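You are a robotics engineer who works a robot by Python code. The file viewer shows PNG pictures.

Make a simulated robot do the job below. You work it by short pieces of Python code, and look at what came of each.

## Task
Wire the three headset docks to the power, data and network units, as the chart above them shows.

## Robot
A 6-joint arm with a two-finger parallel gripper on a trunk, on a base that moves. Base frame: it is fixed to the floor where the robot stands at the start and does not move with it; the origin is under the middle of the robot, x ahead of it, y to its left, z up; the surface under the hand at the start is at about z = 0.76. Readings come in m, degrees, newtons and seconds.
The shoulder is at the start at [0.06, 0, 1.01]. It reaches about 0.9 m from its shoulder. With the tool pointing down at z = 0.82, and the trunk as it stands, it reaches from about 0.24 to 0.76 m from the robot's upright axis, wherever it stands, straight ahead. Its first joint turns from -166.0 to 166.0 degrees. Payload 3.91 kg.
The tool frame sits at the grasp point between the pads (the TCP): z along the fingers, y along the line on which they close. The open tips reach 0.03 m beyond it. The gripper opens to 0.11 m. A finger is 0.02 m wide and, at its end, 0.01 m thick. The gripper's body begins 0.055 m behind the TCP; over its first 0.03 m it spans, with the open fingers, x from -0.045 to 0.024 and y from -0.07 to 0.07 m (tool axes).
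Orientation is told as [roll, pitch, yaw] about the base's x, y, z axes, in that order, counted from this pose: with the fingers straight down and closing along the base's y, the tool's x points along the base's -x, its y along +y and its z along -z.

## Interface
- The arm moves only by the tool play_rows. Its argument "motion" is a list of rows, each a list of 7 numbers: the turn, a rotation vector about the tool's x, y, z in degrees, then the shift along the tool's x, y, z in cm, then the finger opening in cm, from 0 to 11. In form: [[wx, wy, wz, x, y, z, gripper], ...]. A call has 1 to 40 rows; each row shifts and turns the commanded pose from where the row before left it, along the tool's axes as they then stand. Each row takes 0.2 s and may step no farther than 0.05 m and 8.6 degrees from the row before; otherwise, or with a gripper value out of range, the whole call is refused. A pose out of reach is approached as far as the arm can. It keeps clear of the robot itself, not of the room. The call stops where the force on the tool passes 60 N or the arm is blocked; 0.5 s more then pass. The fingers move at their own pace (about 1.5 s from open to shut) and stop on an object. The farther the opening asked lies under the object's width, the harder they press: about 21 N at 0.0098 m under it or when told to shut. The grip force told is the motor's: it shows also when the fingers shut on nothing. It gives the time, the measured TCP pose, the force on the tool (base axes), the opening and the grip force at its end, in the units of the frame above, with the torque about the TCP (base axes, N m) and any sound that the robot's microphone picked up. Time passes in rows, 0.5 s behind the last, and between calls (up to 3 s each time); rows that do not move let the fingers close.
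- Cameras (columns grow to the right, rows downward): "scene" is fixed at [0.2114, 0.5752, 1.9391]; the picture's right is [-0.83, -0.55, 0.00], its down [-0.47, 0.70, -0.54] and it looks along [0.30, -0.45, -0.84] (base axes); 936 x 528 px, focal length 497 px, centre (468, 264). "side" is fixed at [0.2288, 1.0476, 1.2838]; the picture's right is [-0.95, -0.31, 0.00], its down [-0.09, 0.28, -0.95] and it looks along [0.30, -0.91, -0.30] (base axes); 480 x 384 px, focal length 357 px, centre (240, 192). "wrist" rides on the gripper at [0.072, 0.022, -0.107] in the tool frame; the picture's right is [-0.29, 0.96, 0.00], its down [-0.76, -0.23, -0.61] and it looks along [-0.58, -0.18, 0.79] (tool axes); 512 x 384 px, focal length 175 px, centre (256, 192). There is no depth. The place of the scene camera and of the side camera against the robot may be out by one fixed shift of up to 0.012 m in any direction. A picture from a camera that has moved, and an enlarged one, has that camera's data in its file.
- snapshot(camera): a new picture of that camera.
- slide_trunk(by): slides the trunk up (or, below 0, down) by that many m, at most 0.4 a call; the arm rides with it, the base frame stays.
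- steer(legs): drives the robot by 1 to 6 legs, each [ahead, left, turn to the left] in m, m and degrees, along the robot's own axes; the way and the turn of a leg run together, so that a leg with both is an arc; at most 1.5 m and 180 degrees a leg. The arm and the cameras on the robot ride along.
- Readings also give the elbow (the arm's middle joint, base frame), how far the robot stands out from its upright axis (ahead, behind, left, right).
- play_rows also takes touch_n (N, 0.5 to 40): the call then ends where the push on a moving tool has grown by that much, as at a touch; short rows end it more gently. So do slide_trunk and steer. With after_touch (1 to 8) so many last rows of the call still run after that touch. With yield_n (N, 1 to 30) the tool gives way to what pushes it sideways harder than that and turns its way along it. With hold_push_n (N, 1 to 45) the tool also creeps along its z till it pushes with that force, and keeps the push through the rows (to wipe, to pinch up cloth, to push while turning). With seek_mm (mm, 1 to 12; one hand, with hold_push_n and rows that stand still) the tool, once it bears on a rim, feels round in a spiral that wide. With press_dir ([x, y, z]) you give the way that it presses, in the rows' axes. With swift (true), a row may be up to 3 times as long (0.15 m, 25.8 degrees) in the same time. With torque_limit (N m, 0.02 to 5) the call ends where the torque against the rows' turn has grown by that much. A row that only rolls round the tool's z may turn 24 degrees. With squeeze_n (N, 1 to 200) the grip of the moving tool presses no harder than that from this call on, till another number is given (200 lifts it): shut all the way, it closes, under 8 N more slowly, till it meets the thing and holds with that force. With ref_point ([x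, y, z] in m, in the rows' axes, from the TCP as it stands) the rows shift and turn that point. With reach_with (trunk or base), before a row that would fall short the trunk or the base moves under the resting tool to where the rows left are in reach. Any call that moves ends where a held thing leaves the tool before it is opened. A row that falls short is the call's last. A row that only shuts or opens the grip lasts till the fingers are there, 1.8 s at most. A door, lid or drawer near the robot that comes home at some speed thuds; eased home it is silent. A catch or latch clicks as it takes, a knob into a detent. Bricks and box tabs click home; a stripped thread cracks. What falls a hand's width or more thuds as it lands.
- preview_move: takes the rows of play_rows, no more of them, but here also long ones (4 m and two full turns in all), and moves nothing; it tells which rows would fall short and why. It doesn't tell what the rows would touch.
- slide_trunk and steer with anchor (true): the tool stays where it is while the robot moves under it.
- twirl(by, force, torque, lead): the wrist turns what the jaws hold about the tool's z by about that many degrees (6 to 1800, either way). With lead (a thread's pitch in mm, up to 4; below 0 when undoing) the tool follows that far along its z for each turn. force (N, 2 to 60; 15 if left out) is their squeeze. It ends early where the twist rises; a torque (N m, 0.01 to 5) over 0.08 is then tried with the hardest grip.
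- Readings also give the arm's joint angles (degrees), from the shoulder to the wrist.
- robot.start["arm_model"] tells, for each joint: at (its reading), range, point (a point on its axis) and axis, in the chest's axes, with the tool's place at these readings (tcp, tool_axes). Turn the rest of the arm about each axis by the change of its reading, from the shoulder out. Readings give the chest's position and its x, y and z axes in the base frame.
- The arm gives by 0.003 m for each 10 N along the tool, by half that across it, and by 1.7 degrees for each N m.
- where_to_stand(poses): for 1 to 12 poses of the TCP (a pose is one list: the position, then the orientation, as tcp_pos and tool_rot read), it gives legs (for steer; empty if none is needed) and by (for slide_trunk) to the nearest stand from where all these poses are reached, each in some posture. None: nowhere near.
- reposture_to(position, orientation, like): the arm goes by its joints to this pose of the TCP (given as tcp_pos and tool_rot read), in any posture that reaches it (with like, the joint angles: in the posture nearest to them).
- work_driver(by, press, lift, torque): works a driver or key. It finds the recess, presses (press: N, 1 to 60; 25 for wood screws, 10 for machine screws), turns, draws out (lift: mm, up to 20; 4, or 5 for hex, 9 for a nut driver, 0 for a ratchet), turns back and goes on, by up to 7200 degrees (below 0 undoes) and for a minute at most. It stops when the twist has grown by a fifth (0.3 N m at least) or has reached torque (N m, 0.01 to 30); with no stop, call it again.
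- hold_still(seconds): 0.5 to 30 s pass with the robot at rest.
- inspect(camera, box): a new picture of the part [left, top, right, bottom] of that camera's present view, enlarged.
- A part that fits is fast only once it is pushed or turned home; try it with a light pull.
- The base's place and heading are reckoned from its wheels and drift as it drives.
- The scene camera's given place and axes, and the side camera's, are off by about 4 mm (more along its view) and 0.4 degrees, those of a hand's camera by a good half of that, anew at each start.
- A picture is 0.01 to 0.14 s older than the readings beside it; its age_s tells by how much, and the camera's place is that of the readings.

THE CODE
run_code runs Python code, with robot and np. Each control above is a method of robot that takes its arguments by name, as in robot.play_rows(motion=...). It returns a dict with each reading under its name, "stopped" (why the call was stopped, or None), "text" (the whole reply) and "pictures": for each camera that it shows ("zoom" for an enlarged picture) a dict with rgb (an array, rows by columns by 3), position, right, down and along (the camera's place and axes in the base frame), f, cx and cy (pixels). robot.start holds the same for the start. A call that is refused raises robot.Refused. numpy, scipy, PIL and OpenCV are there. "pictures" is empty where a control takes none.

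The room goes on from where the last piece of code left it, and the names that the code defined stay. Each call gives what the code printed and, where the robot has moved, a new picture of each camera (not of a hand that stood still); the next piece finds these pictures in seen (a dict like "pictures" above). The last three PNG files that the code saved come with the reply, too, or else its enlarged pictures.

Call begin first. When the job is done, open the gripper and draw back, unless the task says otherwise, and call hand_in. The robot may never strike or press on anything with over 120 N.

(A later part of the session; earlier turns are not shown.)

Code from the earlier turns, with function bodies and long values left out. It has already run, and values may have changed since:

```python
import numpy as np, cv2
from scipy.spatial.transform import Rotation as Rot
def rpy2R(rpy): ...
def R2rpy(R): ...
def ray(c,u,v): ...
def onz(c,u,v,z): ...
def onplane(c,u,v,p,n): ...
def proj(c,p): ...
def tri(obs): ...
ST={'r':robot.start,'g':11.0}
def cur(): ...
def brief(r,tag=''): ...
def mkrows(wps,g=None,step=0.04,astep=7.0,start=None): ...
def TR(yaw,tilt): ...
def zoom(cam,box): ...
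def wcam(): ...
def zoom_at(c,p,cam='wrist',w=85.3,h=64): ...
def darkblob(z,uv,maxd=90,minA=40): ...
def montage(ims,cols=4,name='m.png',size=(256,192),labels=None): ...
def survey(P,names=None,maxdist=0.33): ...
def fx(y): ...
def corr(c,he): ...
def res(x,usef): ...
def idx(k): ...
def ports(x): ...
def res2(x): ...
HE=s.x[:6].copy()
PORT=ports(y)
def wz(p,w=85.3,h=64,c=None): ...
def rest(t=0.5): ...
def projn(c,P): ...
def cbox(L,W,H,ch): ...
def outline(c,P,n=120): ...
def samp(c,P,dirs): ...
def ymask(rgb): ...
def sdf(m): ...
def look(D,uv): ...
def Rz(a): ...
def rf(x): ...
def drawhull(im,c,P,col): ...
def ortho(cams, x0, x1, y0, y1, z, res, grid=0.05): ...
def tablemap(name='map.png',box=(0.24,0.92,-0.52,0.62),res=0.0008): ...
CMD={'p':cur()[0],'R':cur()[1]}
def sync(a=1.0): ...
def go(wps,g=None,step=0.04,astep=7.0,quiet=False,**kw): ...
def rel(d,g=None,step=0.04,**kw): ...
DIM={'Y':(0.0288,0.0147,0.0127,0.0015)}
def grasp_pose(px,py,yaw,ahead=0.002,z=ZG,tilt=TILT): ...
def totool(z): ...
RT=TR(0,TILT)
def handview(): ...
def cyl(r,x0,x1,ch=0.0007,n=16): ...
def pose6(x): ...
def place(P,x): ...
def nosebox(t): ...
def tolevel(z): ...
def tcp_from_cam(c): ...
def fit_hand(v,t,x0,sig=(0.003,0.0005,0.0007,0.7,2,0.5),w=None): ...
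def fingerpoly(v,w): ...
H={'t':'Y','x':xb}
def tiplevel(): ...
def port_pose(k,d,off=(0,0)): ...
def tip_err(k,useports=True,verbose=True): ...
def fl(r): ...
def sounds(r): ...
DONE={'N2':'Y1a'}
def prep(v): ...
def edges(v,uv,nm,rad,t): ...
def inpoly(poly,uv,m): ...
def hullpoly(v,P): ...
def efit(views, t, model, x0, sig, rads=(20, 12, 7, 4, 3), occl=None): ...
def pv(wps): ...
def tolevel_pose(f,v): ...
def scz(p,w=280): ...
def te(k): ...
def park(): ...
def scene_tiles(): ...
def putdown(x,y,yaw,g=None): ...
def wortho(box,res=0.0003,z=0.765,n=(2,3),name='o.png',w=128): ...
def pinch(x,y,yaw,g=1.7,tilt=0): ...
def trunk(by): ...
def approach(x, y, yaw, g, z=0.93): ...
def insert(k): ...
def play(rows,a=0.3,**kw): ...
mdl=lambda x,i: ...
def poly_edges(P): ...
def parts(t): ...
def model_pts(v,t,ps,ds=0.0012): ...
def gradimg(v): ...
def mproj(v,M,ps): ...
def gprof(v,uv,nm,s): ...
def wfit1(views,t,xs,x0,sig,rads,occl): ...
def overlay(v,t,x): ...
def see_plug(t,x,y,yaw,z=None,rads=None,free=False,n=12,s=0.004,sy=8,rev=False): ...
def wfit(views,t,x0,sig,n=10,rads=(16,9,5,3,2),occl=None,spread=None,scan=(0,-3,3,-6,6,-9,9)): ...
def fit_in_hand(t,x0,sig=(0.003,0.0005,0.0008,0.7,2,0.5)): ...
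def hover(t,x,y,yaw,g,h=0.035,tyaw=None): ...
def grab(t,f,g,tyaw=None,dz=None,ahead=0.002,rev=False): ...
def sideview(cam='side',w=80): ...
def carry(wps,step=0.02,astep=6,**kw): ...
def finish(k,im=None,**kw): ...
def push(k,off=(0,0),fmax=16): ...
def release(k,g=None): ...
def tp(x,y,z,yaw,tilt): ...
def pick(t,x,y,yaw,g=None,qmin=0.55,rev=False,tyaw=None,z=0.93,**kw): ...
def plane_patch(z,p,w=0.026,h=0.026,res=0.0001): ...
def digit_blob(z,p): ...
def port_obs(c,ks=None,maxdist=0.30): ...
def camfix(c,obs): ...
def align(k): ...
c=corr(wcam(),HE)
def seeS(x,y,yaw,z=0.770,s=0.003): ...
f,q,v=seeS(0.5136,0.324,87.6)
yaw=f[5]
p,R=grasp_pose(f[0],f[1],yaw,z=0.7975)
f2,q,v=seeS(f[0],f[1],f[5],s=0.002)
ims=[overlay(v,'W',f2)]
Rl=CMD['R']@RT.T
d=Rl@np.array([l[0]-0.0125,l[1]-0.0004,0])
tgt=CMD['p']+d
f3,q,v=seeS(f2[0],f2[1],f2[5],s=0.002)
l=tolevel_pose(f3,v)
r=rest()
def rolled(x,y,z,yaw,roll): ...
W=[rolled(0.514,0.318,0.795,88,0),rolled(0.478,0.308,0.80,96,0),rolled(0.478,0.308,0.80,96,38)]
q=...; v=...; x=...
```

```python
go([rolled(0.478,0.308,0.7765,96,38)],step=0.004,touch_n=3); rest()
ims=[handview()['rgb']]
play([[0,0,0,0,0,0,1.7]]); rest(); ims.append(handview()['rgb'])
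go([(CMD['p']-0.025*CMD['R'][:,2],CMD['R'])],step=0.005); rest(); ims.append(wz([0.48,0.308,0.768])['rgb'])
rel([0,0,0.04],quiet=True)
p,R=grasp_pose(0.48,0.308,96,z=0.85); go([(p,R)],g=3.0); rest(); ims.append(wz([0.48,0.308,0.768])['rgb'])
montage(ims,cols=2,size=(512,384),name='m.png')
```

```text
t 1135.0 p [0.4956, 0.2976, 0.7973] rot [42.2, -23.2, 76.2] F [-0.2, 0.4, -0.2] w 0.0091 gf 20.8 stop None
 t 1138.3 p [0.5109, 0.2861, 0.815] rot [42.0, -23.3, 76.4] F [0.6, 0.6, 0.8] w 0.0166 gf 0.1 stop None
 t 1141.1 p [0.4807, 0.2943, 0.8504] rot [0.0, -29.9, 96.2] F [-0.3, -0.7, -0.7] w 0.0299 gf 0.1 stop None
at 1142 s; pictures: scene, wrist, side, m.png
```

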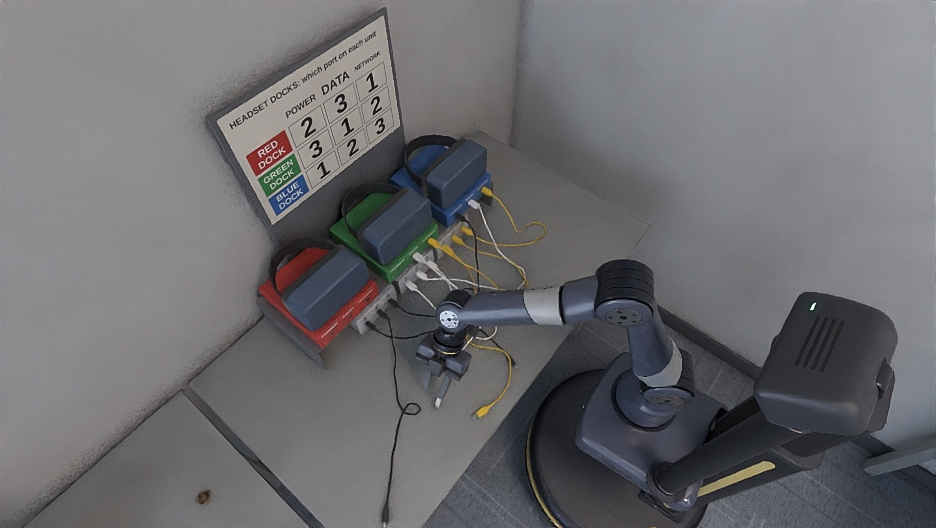

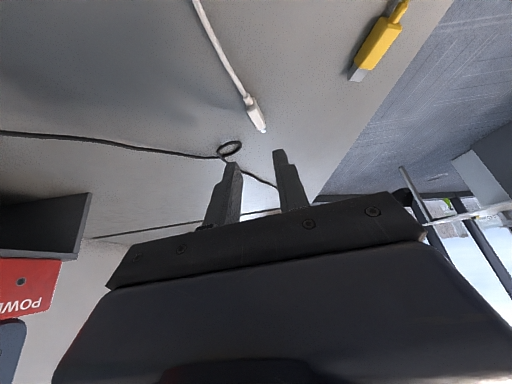

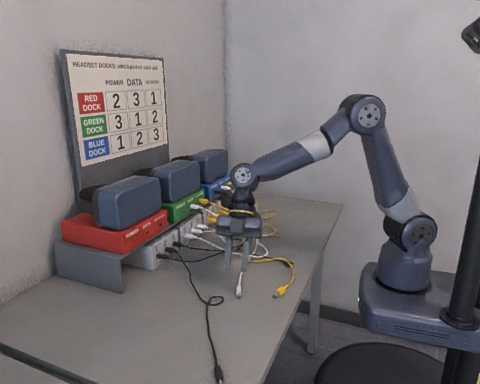

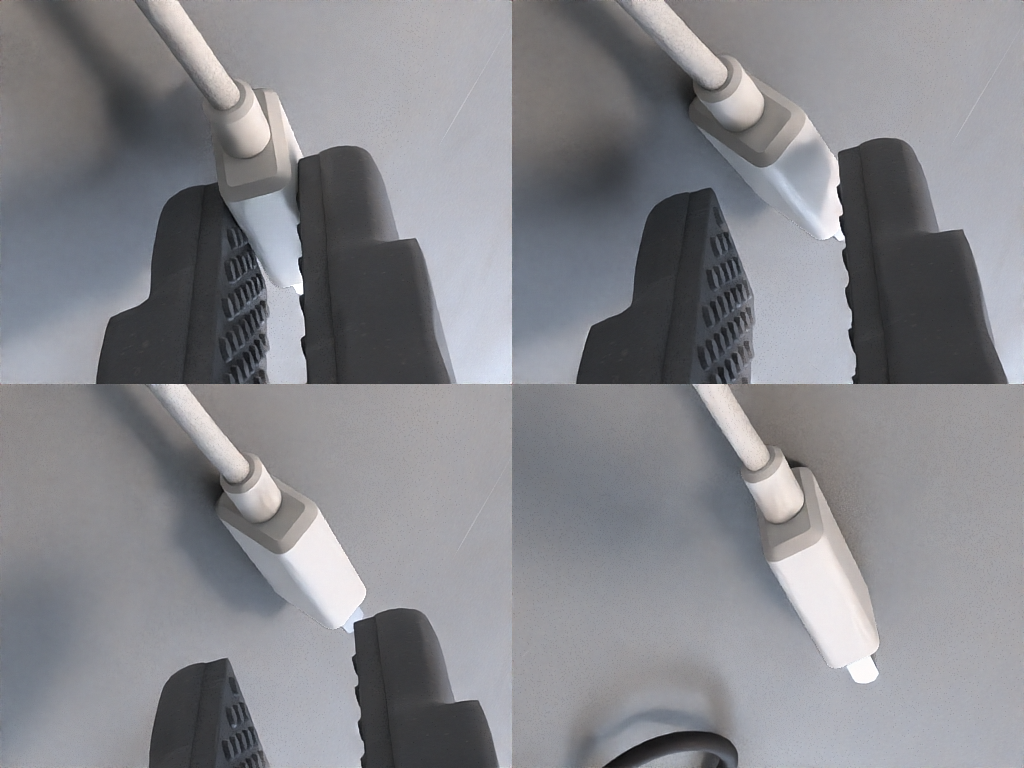

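```python
def pickS(x,y,yaw,zg=0.7975):
    p,R=grasp_pose(x,y,yaw,z=zg); go([(p+[0,0,0.035],R)],g=2.2,quiet=True); rest()
    f,q,v=seeS(x,y,yaw,s=0.005); print('seen',f,q)
    if q<0.5: overlay(v,'W',f).save('pick.png'); return False
    p,R=grasp_pose(f[0],f[1],f[5],z=zg)
    go([(p+[0,0,0.016],R)],g=2.2,step=0.012,quiet=True); rest()
    f2,q,v=seeS(f[0],f[1],f[5],s=0.002); l=tolevel_pose(f2,v); print(f2,q,l); ims=[overlay(v,'W',f2)]
    Rl=CMD['R']@RT.T; d=Rl@np.array([l[0]-0.0125,l[1]-0.0004,0])
    if np.linalg.norm(d)>0.005: d*=0.005/np.linalg.norm(d)
    tgt=CMD['p']+d; tgt[2]=p[2]
    go([(np.r_[tgt[:2],p[2]+0.014],R),(tgt,R)],step=0.004,touch_n=3,quiet=True); rest()
    f3,q,v=seeS(f2[0],f2[1],f2[5],s=0.002); l=tolevel_pose(f3,v); print(f3,q,l); ims.append(overlay(v,'W',f3))
    r=play([[0,0,0,0,0,0,0]],squeeze_n=200); r=rest(); brief(r)
    x,q,v=fit_in_hand('W',[l[0],0.0004,l[2],90,0,0]); print(x,q); ims.append(overlay(v,'W',x)); H.update(t='W',x=x,ref=v,q=q)
    montage(ims,cols=3,size=(512,384),name='pick.png'); return abs(r['gripper_width']-0.0091)<0.001
f,q,v=seeS(0.474,0.308,100,s=0.006); print(f,q)
if pickS(f[0],f[1],f[5]):
    W=[rolled(f[0],f[1],0.795,f[5],0),rolled(0.53,0.298,0.80,85,0),rolled(0.53,0.298,0.80,85,-45)]
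    t=pv(W+[rolled(0.53,0.298,0.777,85,-45)]); print(t)
    if 'every row is in reach' in t:
        go(W,step=0.01,astep=5,touch_n=5); rest()
```

```text
[  0.4714   0.3074   0.7704  90.4424  -0.3004 104.2044] 0.7361311752139846
seen [  0.4718   0.3068   0.7702  90.7202  -0.2489 104.1114] 0.6737020628772825
[  0.4709   0.309    0.7704  89.6814  -0.8138 103.5978] 0.6641583954664172 [ 0.0141  0.0004 -0.0443 89.7481 -0.6161 -0.5737]
[  0.4718   0.3082   0.7705  90.8708   0.0785 104.9984] 0.5746721709022393 [ 0.013  -0.0003 -0.0276 90.8414  0.2519  0.6244]
 t 1147.3 p [0.4742, 0.2952, 0.7979] rot [-0.1, -30.1, 104.2] F [-0.5, -0.4, 1.3] w 0.0091 gf 20.9 stop None
[ 0.0124  0.0004 -0.0269 89.9987 -0.3851 -0.0764] 0.4750529506051925
would fall short: row 4, 5 (row 4: the arm can't take that pose from this posture; short by 0.003 m and 6.0 degrees; another posture of the arm reaches the last pose; with reach_with the robot looks for a place from which the rows are in reach)
at 1147 s; pictures: scene, wrist, side, pick.png
```

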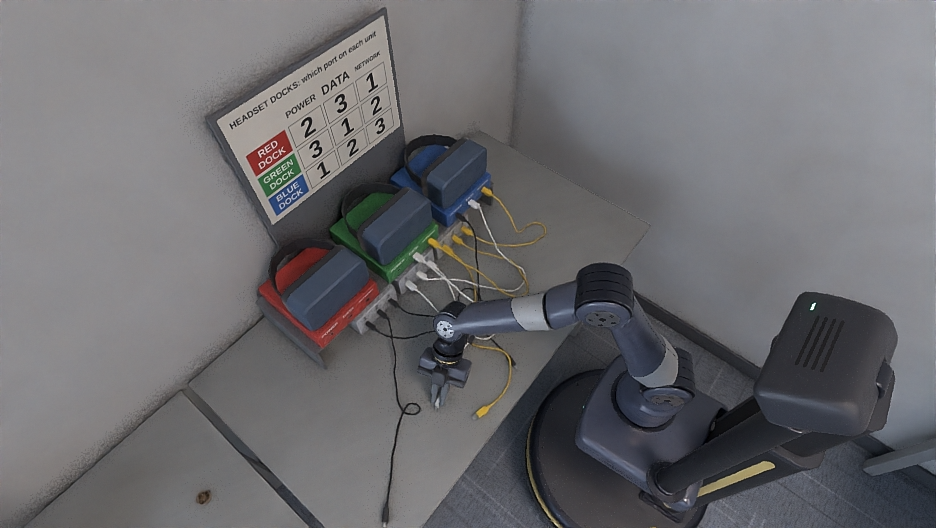

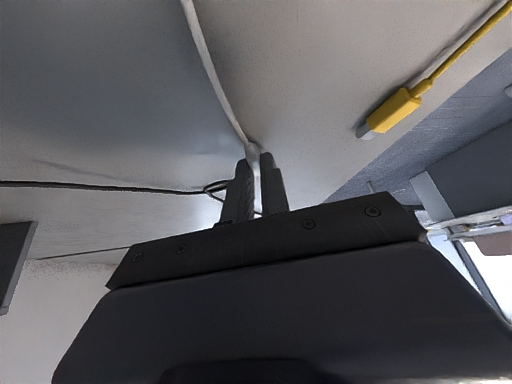

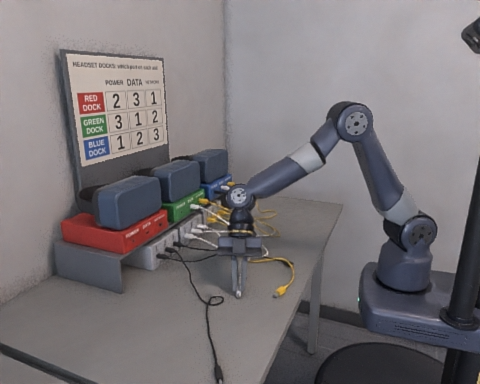

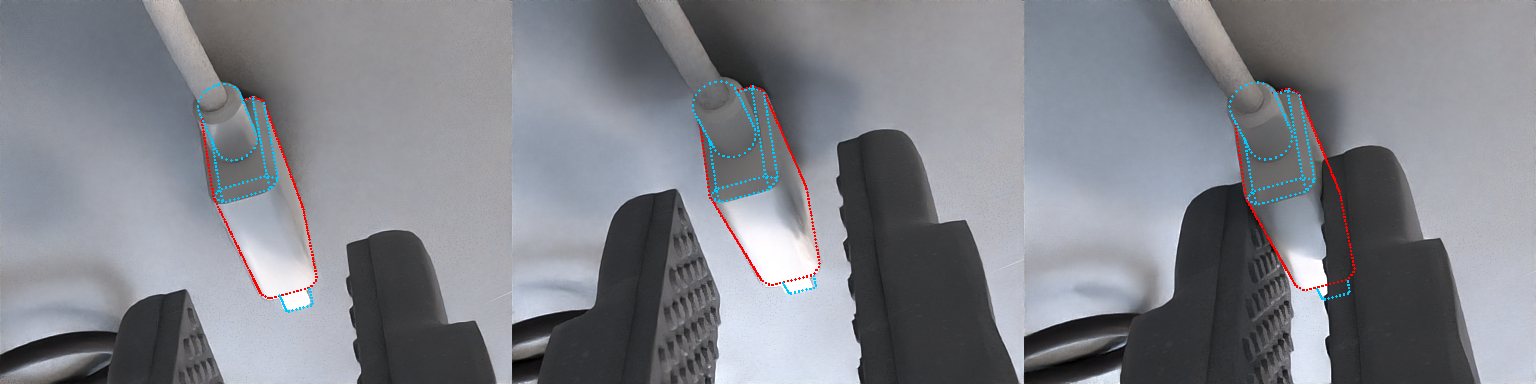

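```python
print(ST['r']['joint angles'])
for (x,y,yw) in [(0.53,0.298,85),(0.52,0.30,95),(0.51,0.30,105),(0.50,0.30,110),(0.54,0.29,70)]:
    for ro in (-38,-42,-46):
        W=[rolled(0.472,0.308,0.795,104,0),rolled(x,y,0.795,yw,0),rolled(x,y,0.795,yw,ro/2),rolled(x,y,0.79,yw,ro),rolled(x,y,0.777,yw,ro)]
        print(x,y,yw,ro,pv(W)[:130])
print(robot.start['arm_model'])
```

```text
[-23.9, 39.0, 0.0, 81.4, 35.3, 59.2, -98.7]
0.53 0.298 85 -38 every row is in reach
0.53 0.298 85 -42 would fall short: row 5 (row 5: joint 6 at its end (1 is at the shoulder); short by 0.011 m and 2.0 degrees; another posture of th
0.53 0.298 85 -46 would fall short: row 4, 5 (row 4: the arm can't take that pose from this posture; short by 0.004 m and 7.0 degrees; another postu
0.52 0.3 95 -38 every row is in reach
0.52 0.3 95 -42 would fall short: row 5 (row 5: joint 6 at its end (1 is at the shoulder); short by 0.013 m and 0.0 degrees; another posture of th
0.52 0.3 95 -46 would fall short: row 4, 5 (row 4: joint 6 at its end (1 is at the shoulder); short by 0.004 m and 4.0 degrees; another posture of
0.51 0.3 105 -38 every row is in reach
0.51 0.3 105 -42 would fall short: row 5 (row 5: joint 6 at its end (1 is at the shoulder); short by 0.007 m and 0.0 degrees; another posture of th
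0.51 0.3 105 -46 would fall short: row 4, 5 (row 4: joint 6 at its end (1 is at the shoulder); short by 0.003 m and 4.0 degrees; another posture of
0.5 0.3 110 -38 every row is in reach
0.5 0.3 110 -42 would fall short: row 5 (row 5: joint 6 at its end (1 is at the shoulder); short by 0.008 m and 0.0 degrees; another posture of th
0.5 0.3 110 -46 would fall short: row 4, 5 (row 4: joint 6 at its end (1 is at the shoulder); short by 0.003 m and 4.0 degrees; another posture of
0.54 0.29 70 -38 every row is in reach
0.54 0.29 70 -42 every row is in reach
0.54 0.29 70 -46 every row is in reach
{'at': [24.22, 10.4, 0.0, 57.86, 0.0, 111.74, -24.22], 'range': [[-164.0, 164.0], [-84.0, 118.0], [0.0, 0.0], [2.0, 152.0], [-164.0, 164.0], [-115.0, 115.0], [-172.0, 172.0]], 'point': [[0.0597, -0.0002, -0.1655], [0.0597, -0.0002, 0.0002], [0.0776, -0.0083, 0.1076], [0.0926, -0.0151, 0.3636], [0.1938, -0.0606, 0.3756], [0.3873, -0.1477, 0.4603], [0.3874, -0.1477, 0.3903]], 'axis': [[0.0003, 0.0002, -1.0], [0.4102, 0.912, 0.0003], [0.0, 0.0, 0.0], [0.4102, 0.912, 0.0003], [0.847, -0.3811, 0.3705], [0.4102, 0.912, 0.0002], [0.0003, 0.0001, -1.0]], 'slides': [False, False, False, False, False, False, False], 'tcp': [0.3874, -0.1477, 0.2553], 'tool_axes': [[-1.0, 0.0, -0.0003], [0.0, 1.0, 0.0001], [0.0003, 0.0001, -1.0]]}
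at 1147 s; pictures: scene, wrist, side
```

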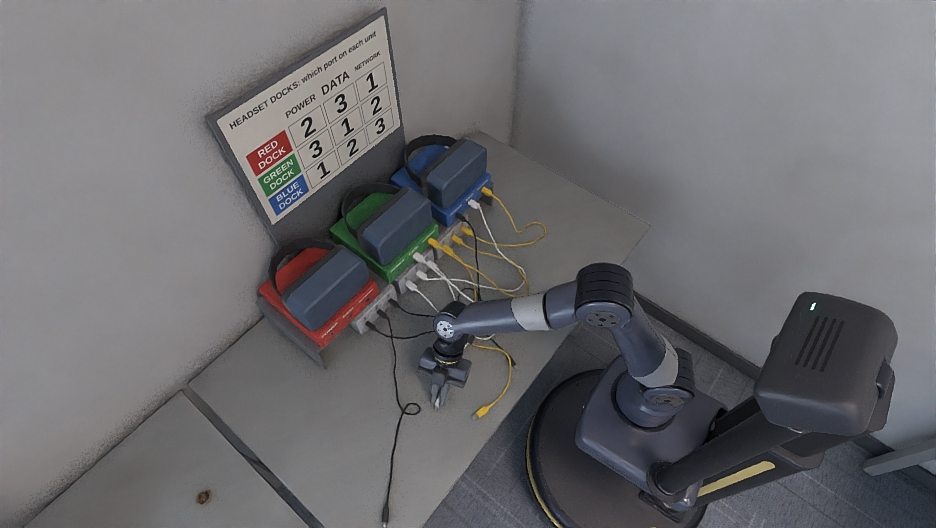

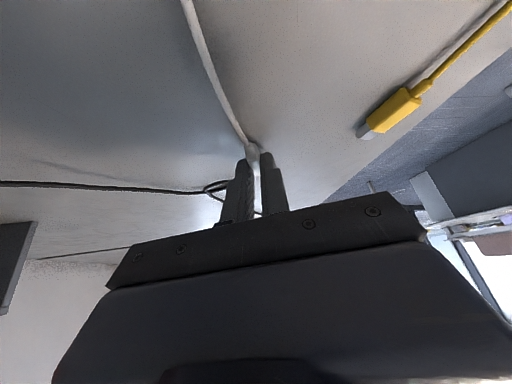

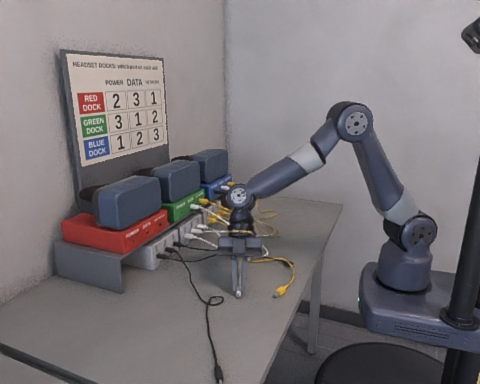

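```python
x,y,yw,ro=0.54,0.29,70,-45
r=go([rolled(0.472,0.308,0.795,104,0),rolled(x,y,0.795,yw,0)],step=0.01,astep=5)
r=go([rolled(x,y,0.795,yw,ro/2),rolled(x,y,0.793,yw,ro)],step=0.01,astep=3,touch_n=5); print(r['joint angles'])
if not r['stopped']:
    go([rolled(x,y,0.777,yw,ro)],step=0.004,touch_n=3); rest()
    ims=[handview()['rgb']]
    play([[0,0,0,0,0,0,1.5]]); rest(); ims.append(handview()['rgb'])
    go([(CMD['p']-0.025*CMD['R'][:,2],CMD['R'])],step=0.005); rest(); ims.append(wz([x,y,0.768])['rgb'])
    rel([0,0,0.03],quiet=True)
    p,R=grasp_pose(x,y,yw,z=0.85); go([(p,R)],g=3.0,astep=4); rest(); ims.append(wz([x,y,0.768])['rgb'])
    montage(ims,cols=2,size=(512,384),name='m.png')
```

```text
t 1149.7 p [0.5348, 0.2813, 0.8231] rot [0.1, -29.8, 69.7] F [0.5, 0.2, 0.0] w 0.009 gf 20.9 stop None
 t 1153.3 p [0.5164, 0.2841, 0.8111] rot [-49.0, -21.0, 92.1] F [-0.5, -0.9, -0.3] w 0.009 gf 20.5 stop None
[-37.0, 31.4, 0.0, 103.6, -112.8, 15.1, 61.5]
 t 1154.5 p [0.5179, 0.286, 0.7973] rot [-49.0, -20.9, 92.0] F [0.4, 0.4, 0.2] w 0.009 gf 21.0 stop None
 t 1158.0 p [0.499, 0.2788, 0.811] rot [-49.0, -20.9, 92.2] F [-0.3, -0.5, 0.1] w 0.015 gf 0.1 stop None
 t 1163.1 p [0.5365, 0.2765, 0.8499] rot [-0.1, -29.7, 70.2] F [0.1, 0.1, 0.4] w 0.0296 gf 0.0 stop None
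at 1164 s; pictures: scene, wrist, side, m.png
```

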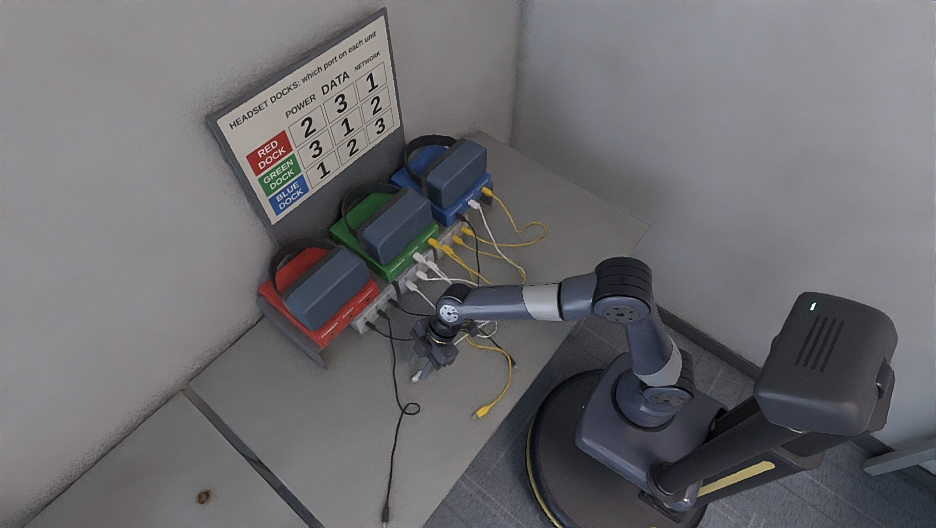

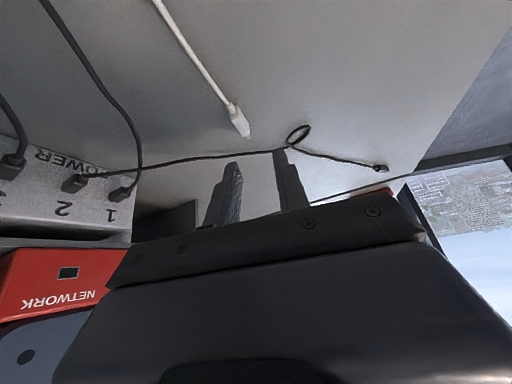

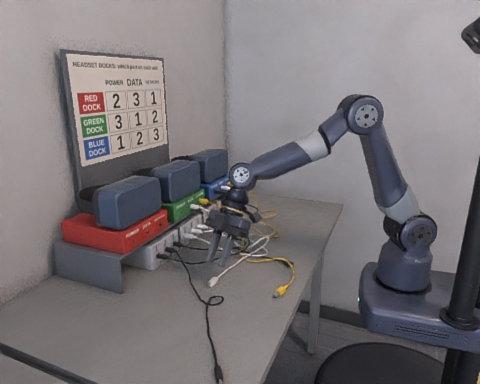

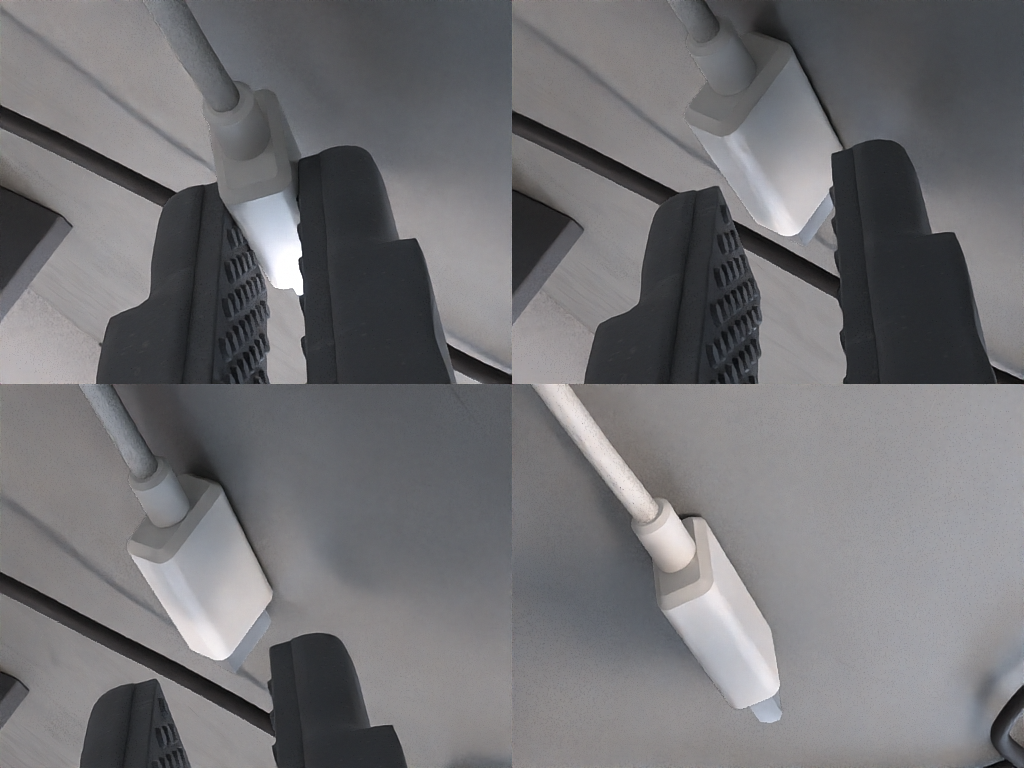

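```python
c=corr(wcam(),HE); v=corr(zoom_at(c,[0.546,0.289,0.768]),HE)
f,q=wfit([v],'W',[0.546,0.289,0.770,90,0,70],[0.008,0.008,0.001,15,4,10],n=12,spread=[0.004,0.004,0.0003,5,1,4]); print(f,q)
ims=[overlay(v,'W',f)]
p,R=grasp_pose(f[0],f[1],f[5],z=0.8045,ahead=0.004)
L=Rz(f[5])[:,1]
# open wide so only the right-hand finger (on the +x side) pushes; the plug tips toward +level y (toward the robot)
g=5.0
p0=p+L*(0.025-0.0047-0.004)
go([(p0+[0,0,0.02],R)],g=g,quiet=True); go([(p0,R)],step=0.004,touch_n=3); rest()
ims.append(wz([f[0],f[1],0.77])['rgb'])
for i in range(4):
    rel(L*0.005,step=0.002,quiet=True); rest(); ims.append(wz([f[0],f[1],0.77])['rgb'])
montage(ims,cols=3,size=(512,384),name='m.png')
```

```text
[ 0.5502  0.2889  0.771  89.8473 -0.7009 77.7076] 0.8188859213126408
 t 1166.1 p [0.5326, 0.2819, 0.8037] rot [-0.2, -30.0, 77.9] F [0.2, 0.1, 0.4] w 0.0499 gf 0.0 stop None
at 1172 s; pictures: scene, wrist, side, m.png
```

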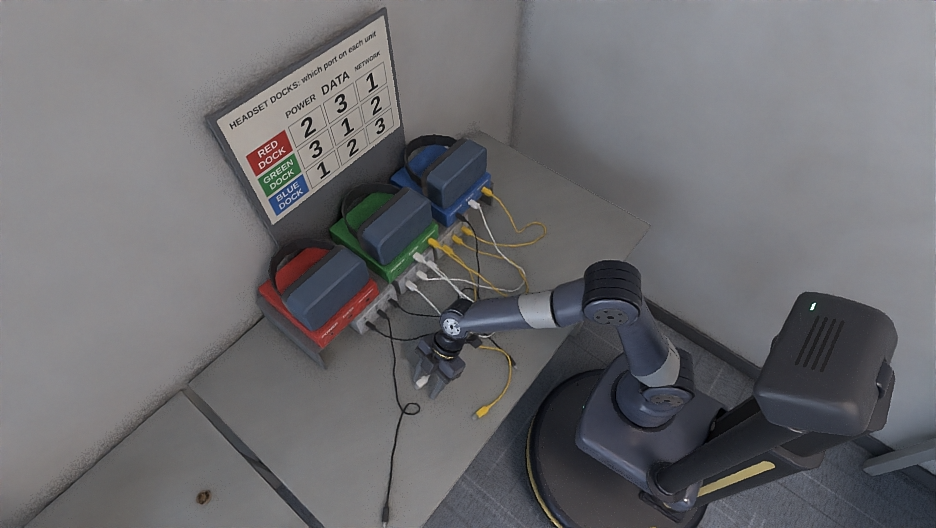

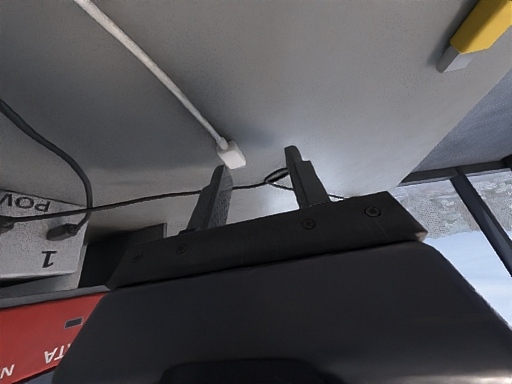

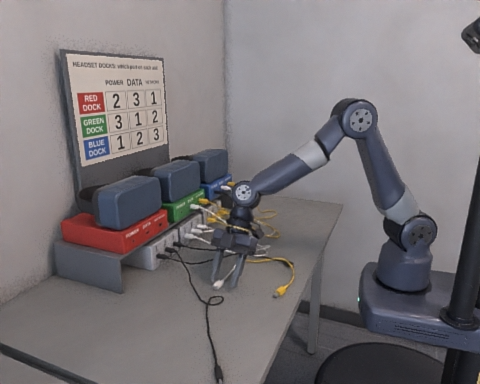

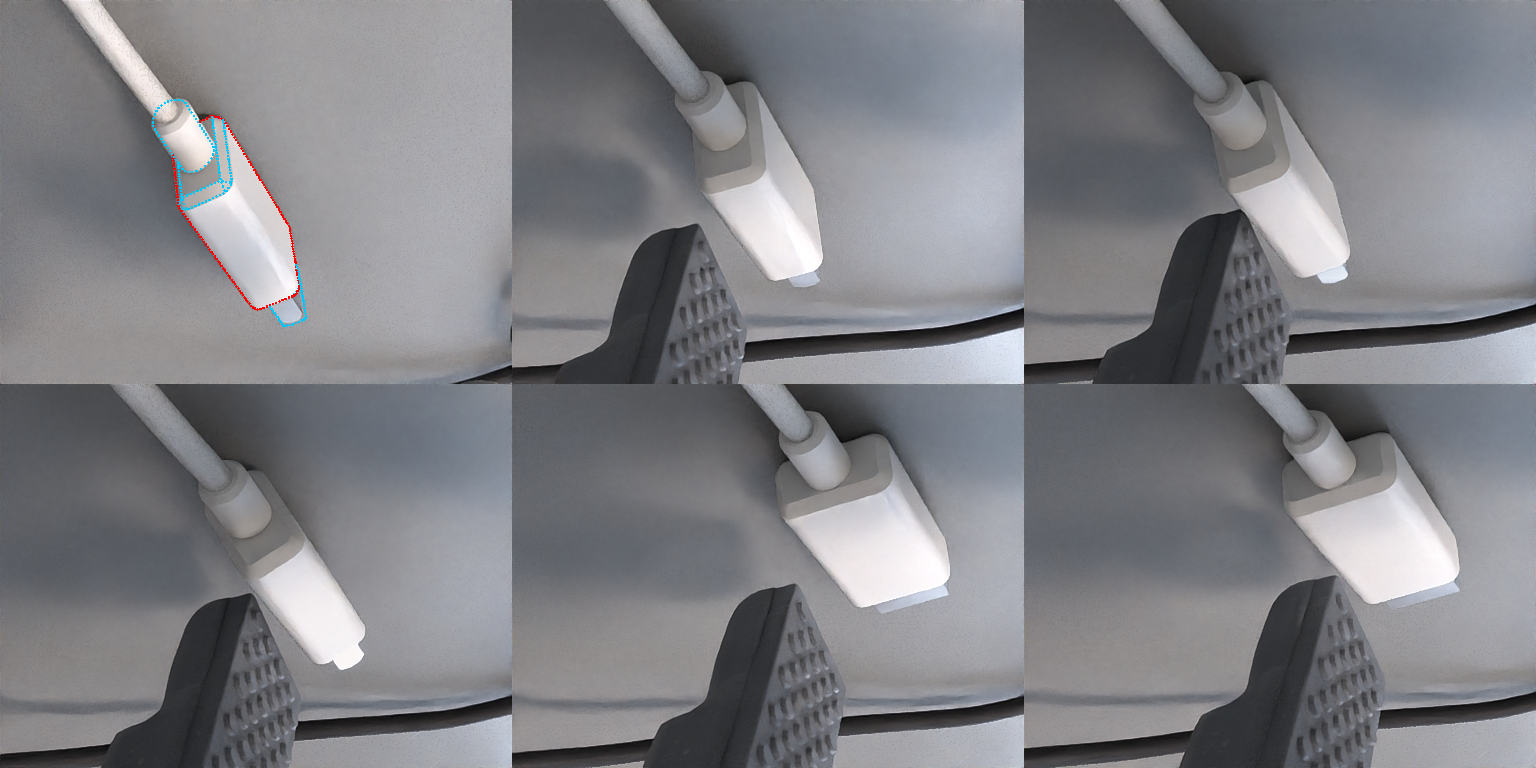

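```python
rel([0,0,0.035],quiet=True); rest()
f,q,v=see_plug('W',0.538,0.2915,78); print(f,q)
g=3.0
f,q,im=hover('W',f[0],f[1],f[5],g); ims=[im]; ok=False
if q>0.55:
    ims+=grab('W',f,g); ok=abs(ST['r']['gripper_width']-DIM['W'][1])<0.002
montage(ims,cols=3,size=(512,384),name='pick.png'); print(ok)
if ok:
    P=PORT['RD']
    carry([(f[0],f[1],0.80,f[5]),(0.55,0.29,0.86,45),(0.59,0.29,0.91,10),(P[0]-0.085,P[1]+0.008,0.912,-5.2)],step=0.015)
    im=align('RD'); im.save('m.png')
```

```text
[ 0.5354  0.2906  0.7666 -0.2801 -1.2442 79.7072] 0.7347827661087415
seen [ 0.5335  0.291   0.7668 -0.4538 -0.6681 79.2251] q 0.73 joints [-21.2, 37.5, 0.0, 77.9, 32.2, 52.8, -75.6]
low [ 0.0115 -0.0002 -0.0393 -0.7957 -0.4482 -0.1414] 0.62
down [ 0.0126 -0.0003 -0.024   0.3368  0.7794 -0.1122] 0.59 F [0.2, 0.5, 0.9] z 0.7916
closed 0.016 20.9 [0.7, 0.3, 0.0]
in hand [ 0.0123  0.0005 -0.0238 -0.03    0.9207  0.1898] 0.59
True
 t 1183.9 p [0.6402, 0.2915, 0.9346] rot [-0.2, -29.8, -5.1] F [-0.4, -0.3, 0.2] w 0.016 gf 20.6 stop None
  joints [-32.2, 43.6, 0.0, 48.4, -19.6, 64.8, 42.1] []
in hand [ 0.0118  0.0005 -0.024  -0.0718  3.3578  0.0469] 0.64 change [-0.5 -0.  -0.2] [-0.   2.4 -0.1]
 at [-16.6   1.5  -0.3] 4
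at 1188 s; pictures: scene, wrist, side, pick.png, m.png
```

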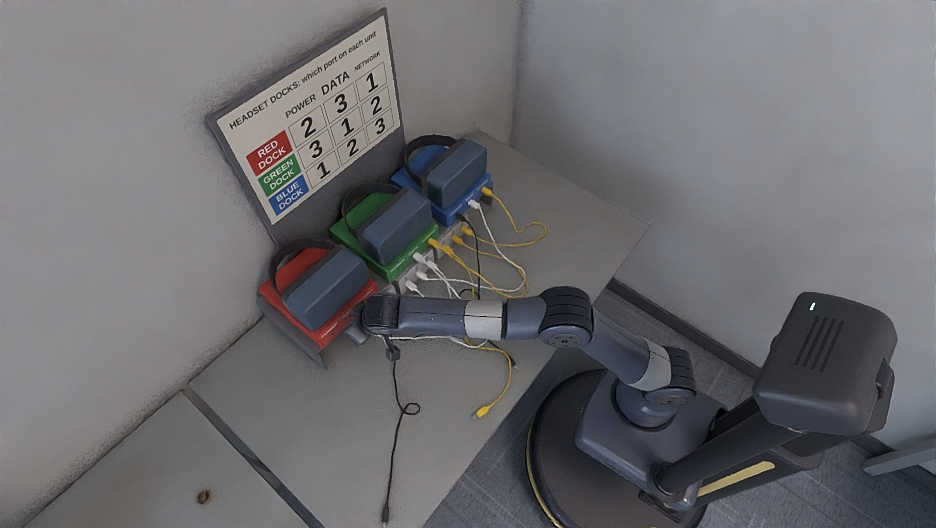

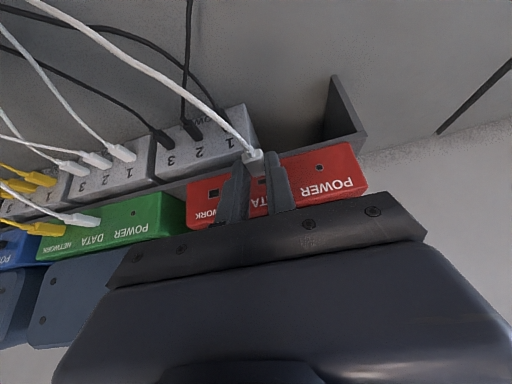

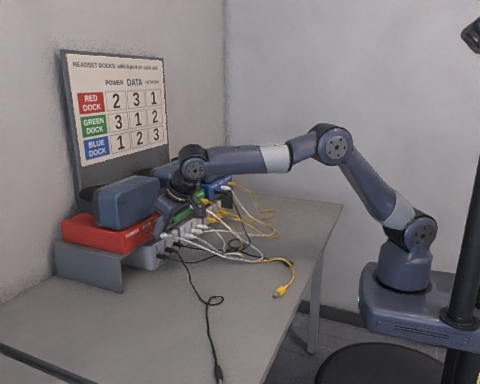

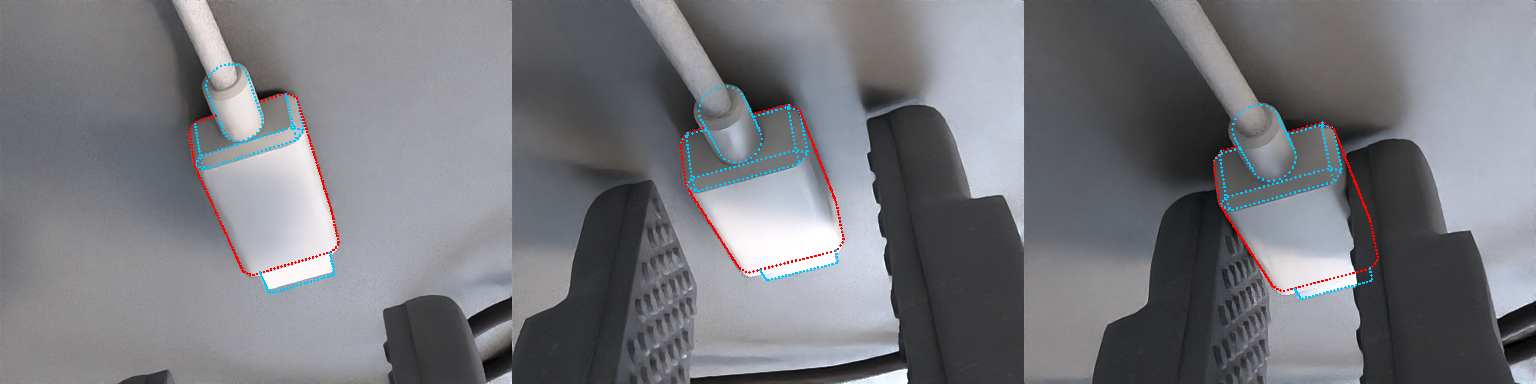

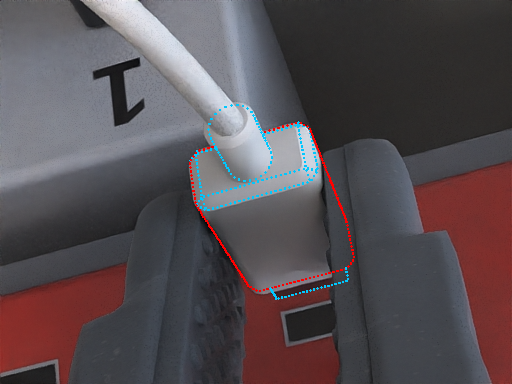

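```python
H['x'][4]=0.7
print(finish('RD',im))
if 'RD' in DONE:
    park(); T=tablemap()
```

```text
at [-3.6 -1.6 -1.6] 5 [0. 0. 0.]
 at [-2.6 -0.2 -0.4] 5 [ 0.1 -0.8 -0.7]
 at [-1.6 -0.7 -0.8] 5 [-0.7  0.6 -1. ]
 at [ 0.1  1.1 -0.8] 6 [-0.8  0.7 -1.2]
 at [ 0.7 -0.1 -0.8] 5 [-1.3  1.4 -2.4]
 at [ 0.9 -0.3 -0.7] 5 [-1.6  0.4 -3.6]
 at [ 1.9 -0.3 -0.8] 5 [-2.3 -0.  -5.5]
   [ 3.1 -0.1 -0.8] [-4.8 -0.8 -3.9] []
   [ 4.1  0.2 -0.8] [-6.8 -1.3 -6.1] []
   [ 5.1  0.4 -0.6] [-11.1  -0.3  -5.6] []
   [ 5.5  0.3 -0.6] [-11.4  -0.2  -5. ] []
   [ 8.9  0.3 -0.7] [-7.9 -0.1 -6.7] ['heard: snap']
   [ 9.5  0.2 -0.8] [-10.5  -0.5  -5.7] []
   [ 9.5  0.2 -0.8] [-13.4  -2.9  -4.7] []
   [ 9.5  0.3 -0.7] [-18.2  -4.2  -4.4] []
depth 9.5 of 9.0 snap True
pull [ 4.8  1.2 -5.5] depth [ 9.4  0.3 -0.6] []
True
at 1212 s; pictures: scene, wrist, side, ins.png, map.png
```

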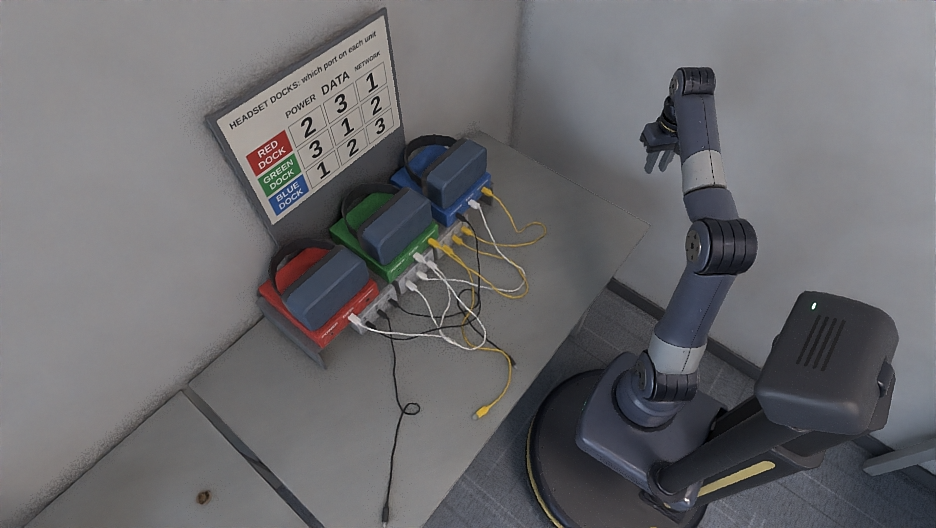

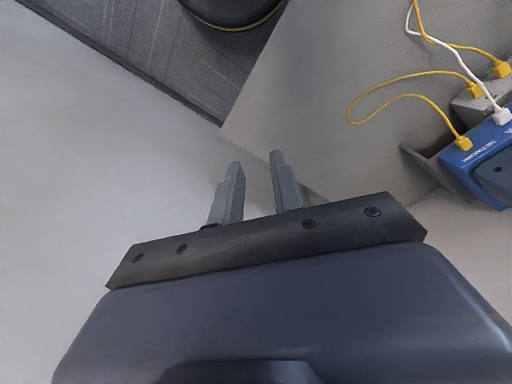

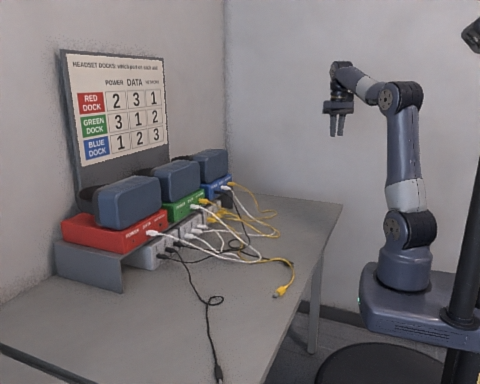

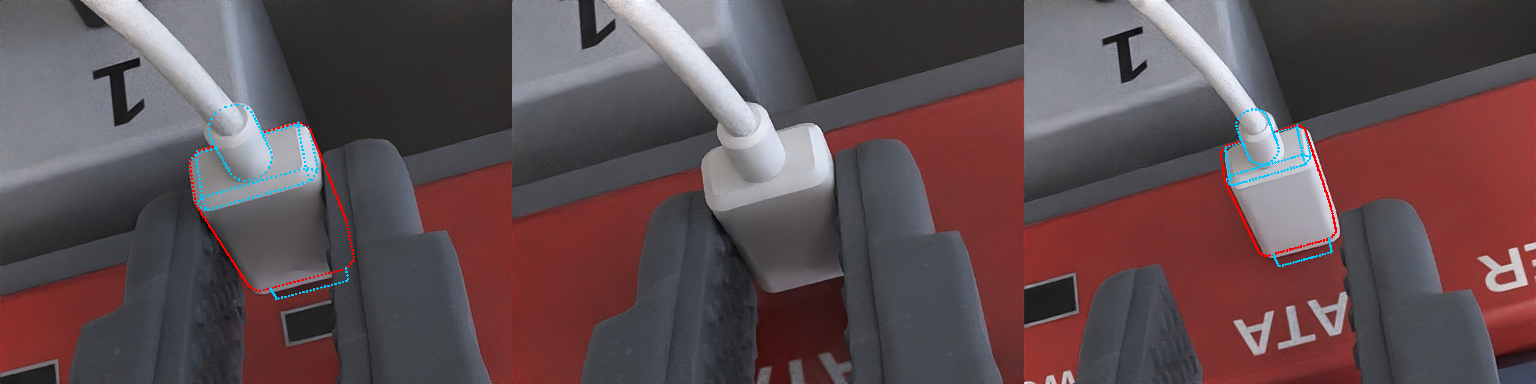

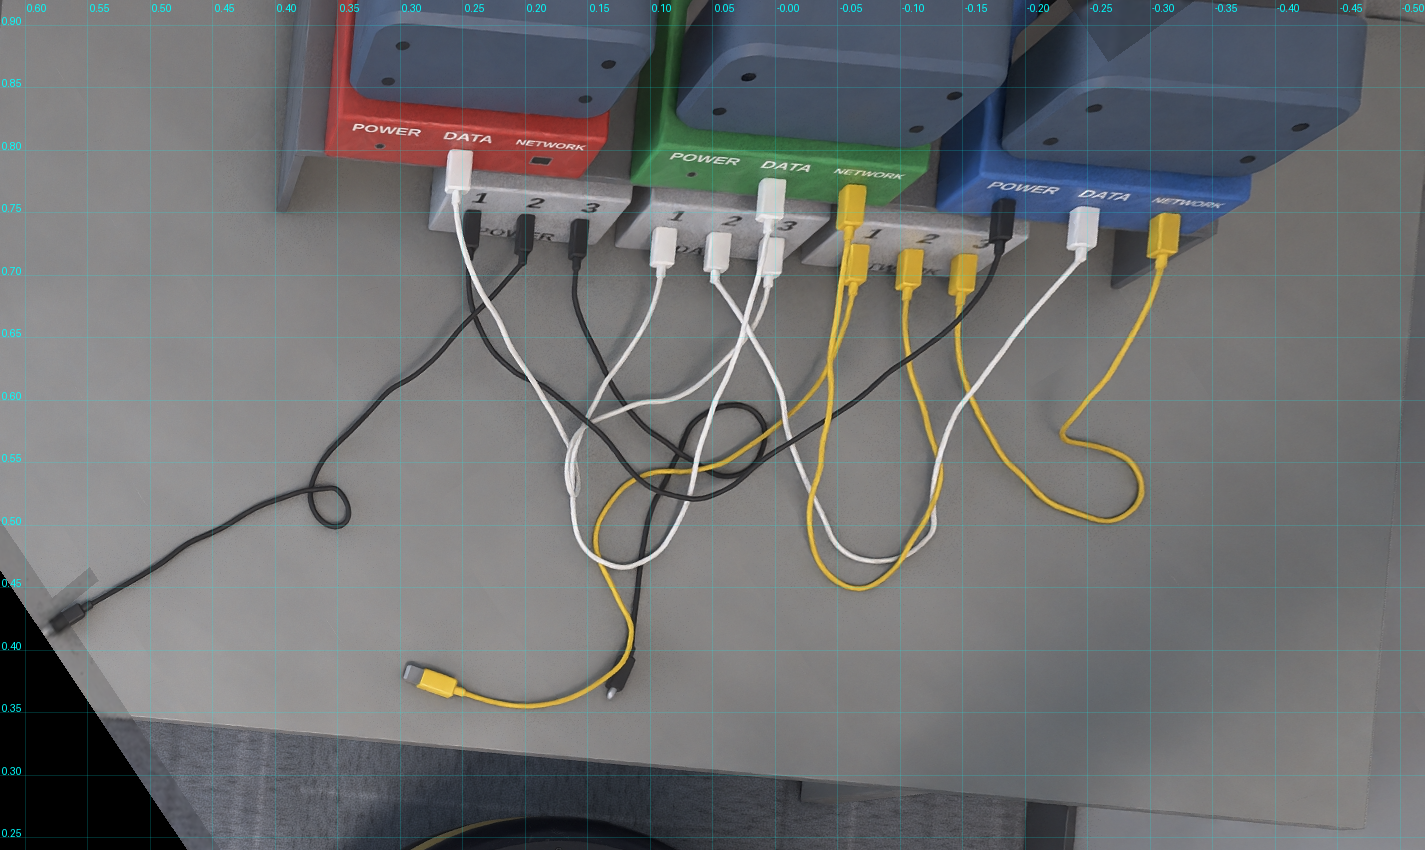

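```python
if pick('Y',0.376,0.27,75):
    P=PORT['RN']
    carry([(0.376,0.27,0.81,75),(0.44,0.27,0.88,45),(0.54,0.25,0.93,10),(P[0]-0.085,P[1]+0.008,0.918,-5.2)],step=0.015)
    im=align('RN'); im.save('m.png')
```

```text
seen [ 0.3732  0.2705  0.7695 -0.2114  0.4815 70.5778] q 0.85 joints [-29.1, 16.8, 0.0, 110.0, 36.8, 37.2, -72.7]
low [ 0.0124  0.0014 -0.0366 -0.5323  0.4756 -0.4181] 0.83
down [ 0.0133  0.0009 -0.0232 -0.2458  0.4047 -0.4871] 0.78 F [-0.4, 0.0, -0.6] z 0.7932
closed 0.0142 21.0 [0.1, -1.1, 0.3]
in hand [ 0.0129  0.0006 -0.0229 -0.175   0.6716  0.1829] 0.7
 t 1229.4 p [0.6339, 0.2345, 0.9405] rot [0.3, -30.1, -5.3] F [-0.3, 0.2, 0.1] w 0.0142 gf 21.4 stop None
  joints [-27.3, 37.3, 0.0, 57.7, -17.9, 60.0, 38.1] []
in hand [ 0.0125  0.0007 -0.0227 -0.4285  0.4037  0.4463] 0.75 change [-0.5  0.1  0.3] [-0.3 -0.3  0.3]
 at [-15.2   0.7  -0.7] 4
at 1233 s; pictures: scene, wrist, side, pick.png, m.png
```

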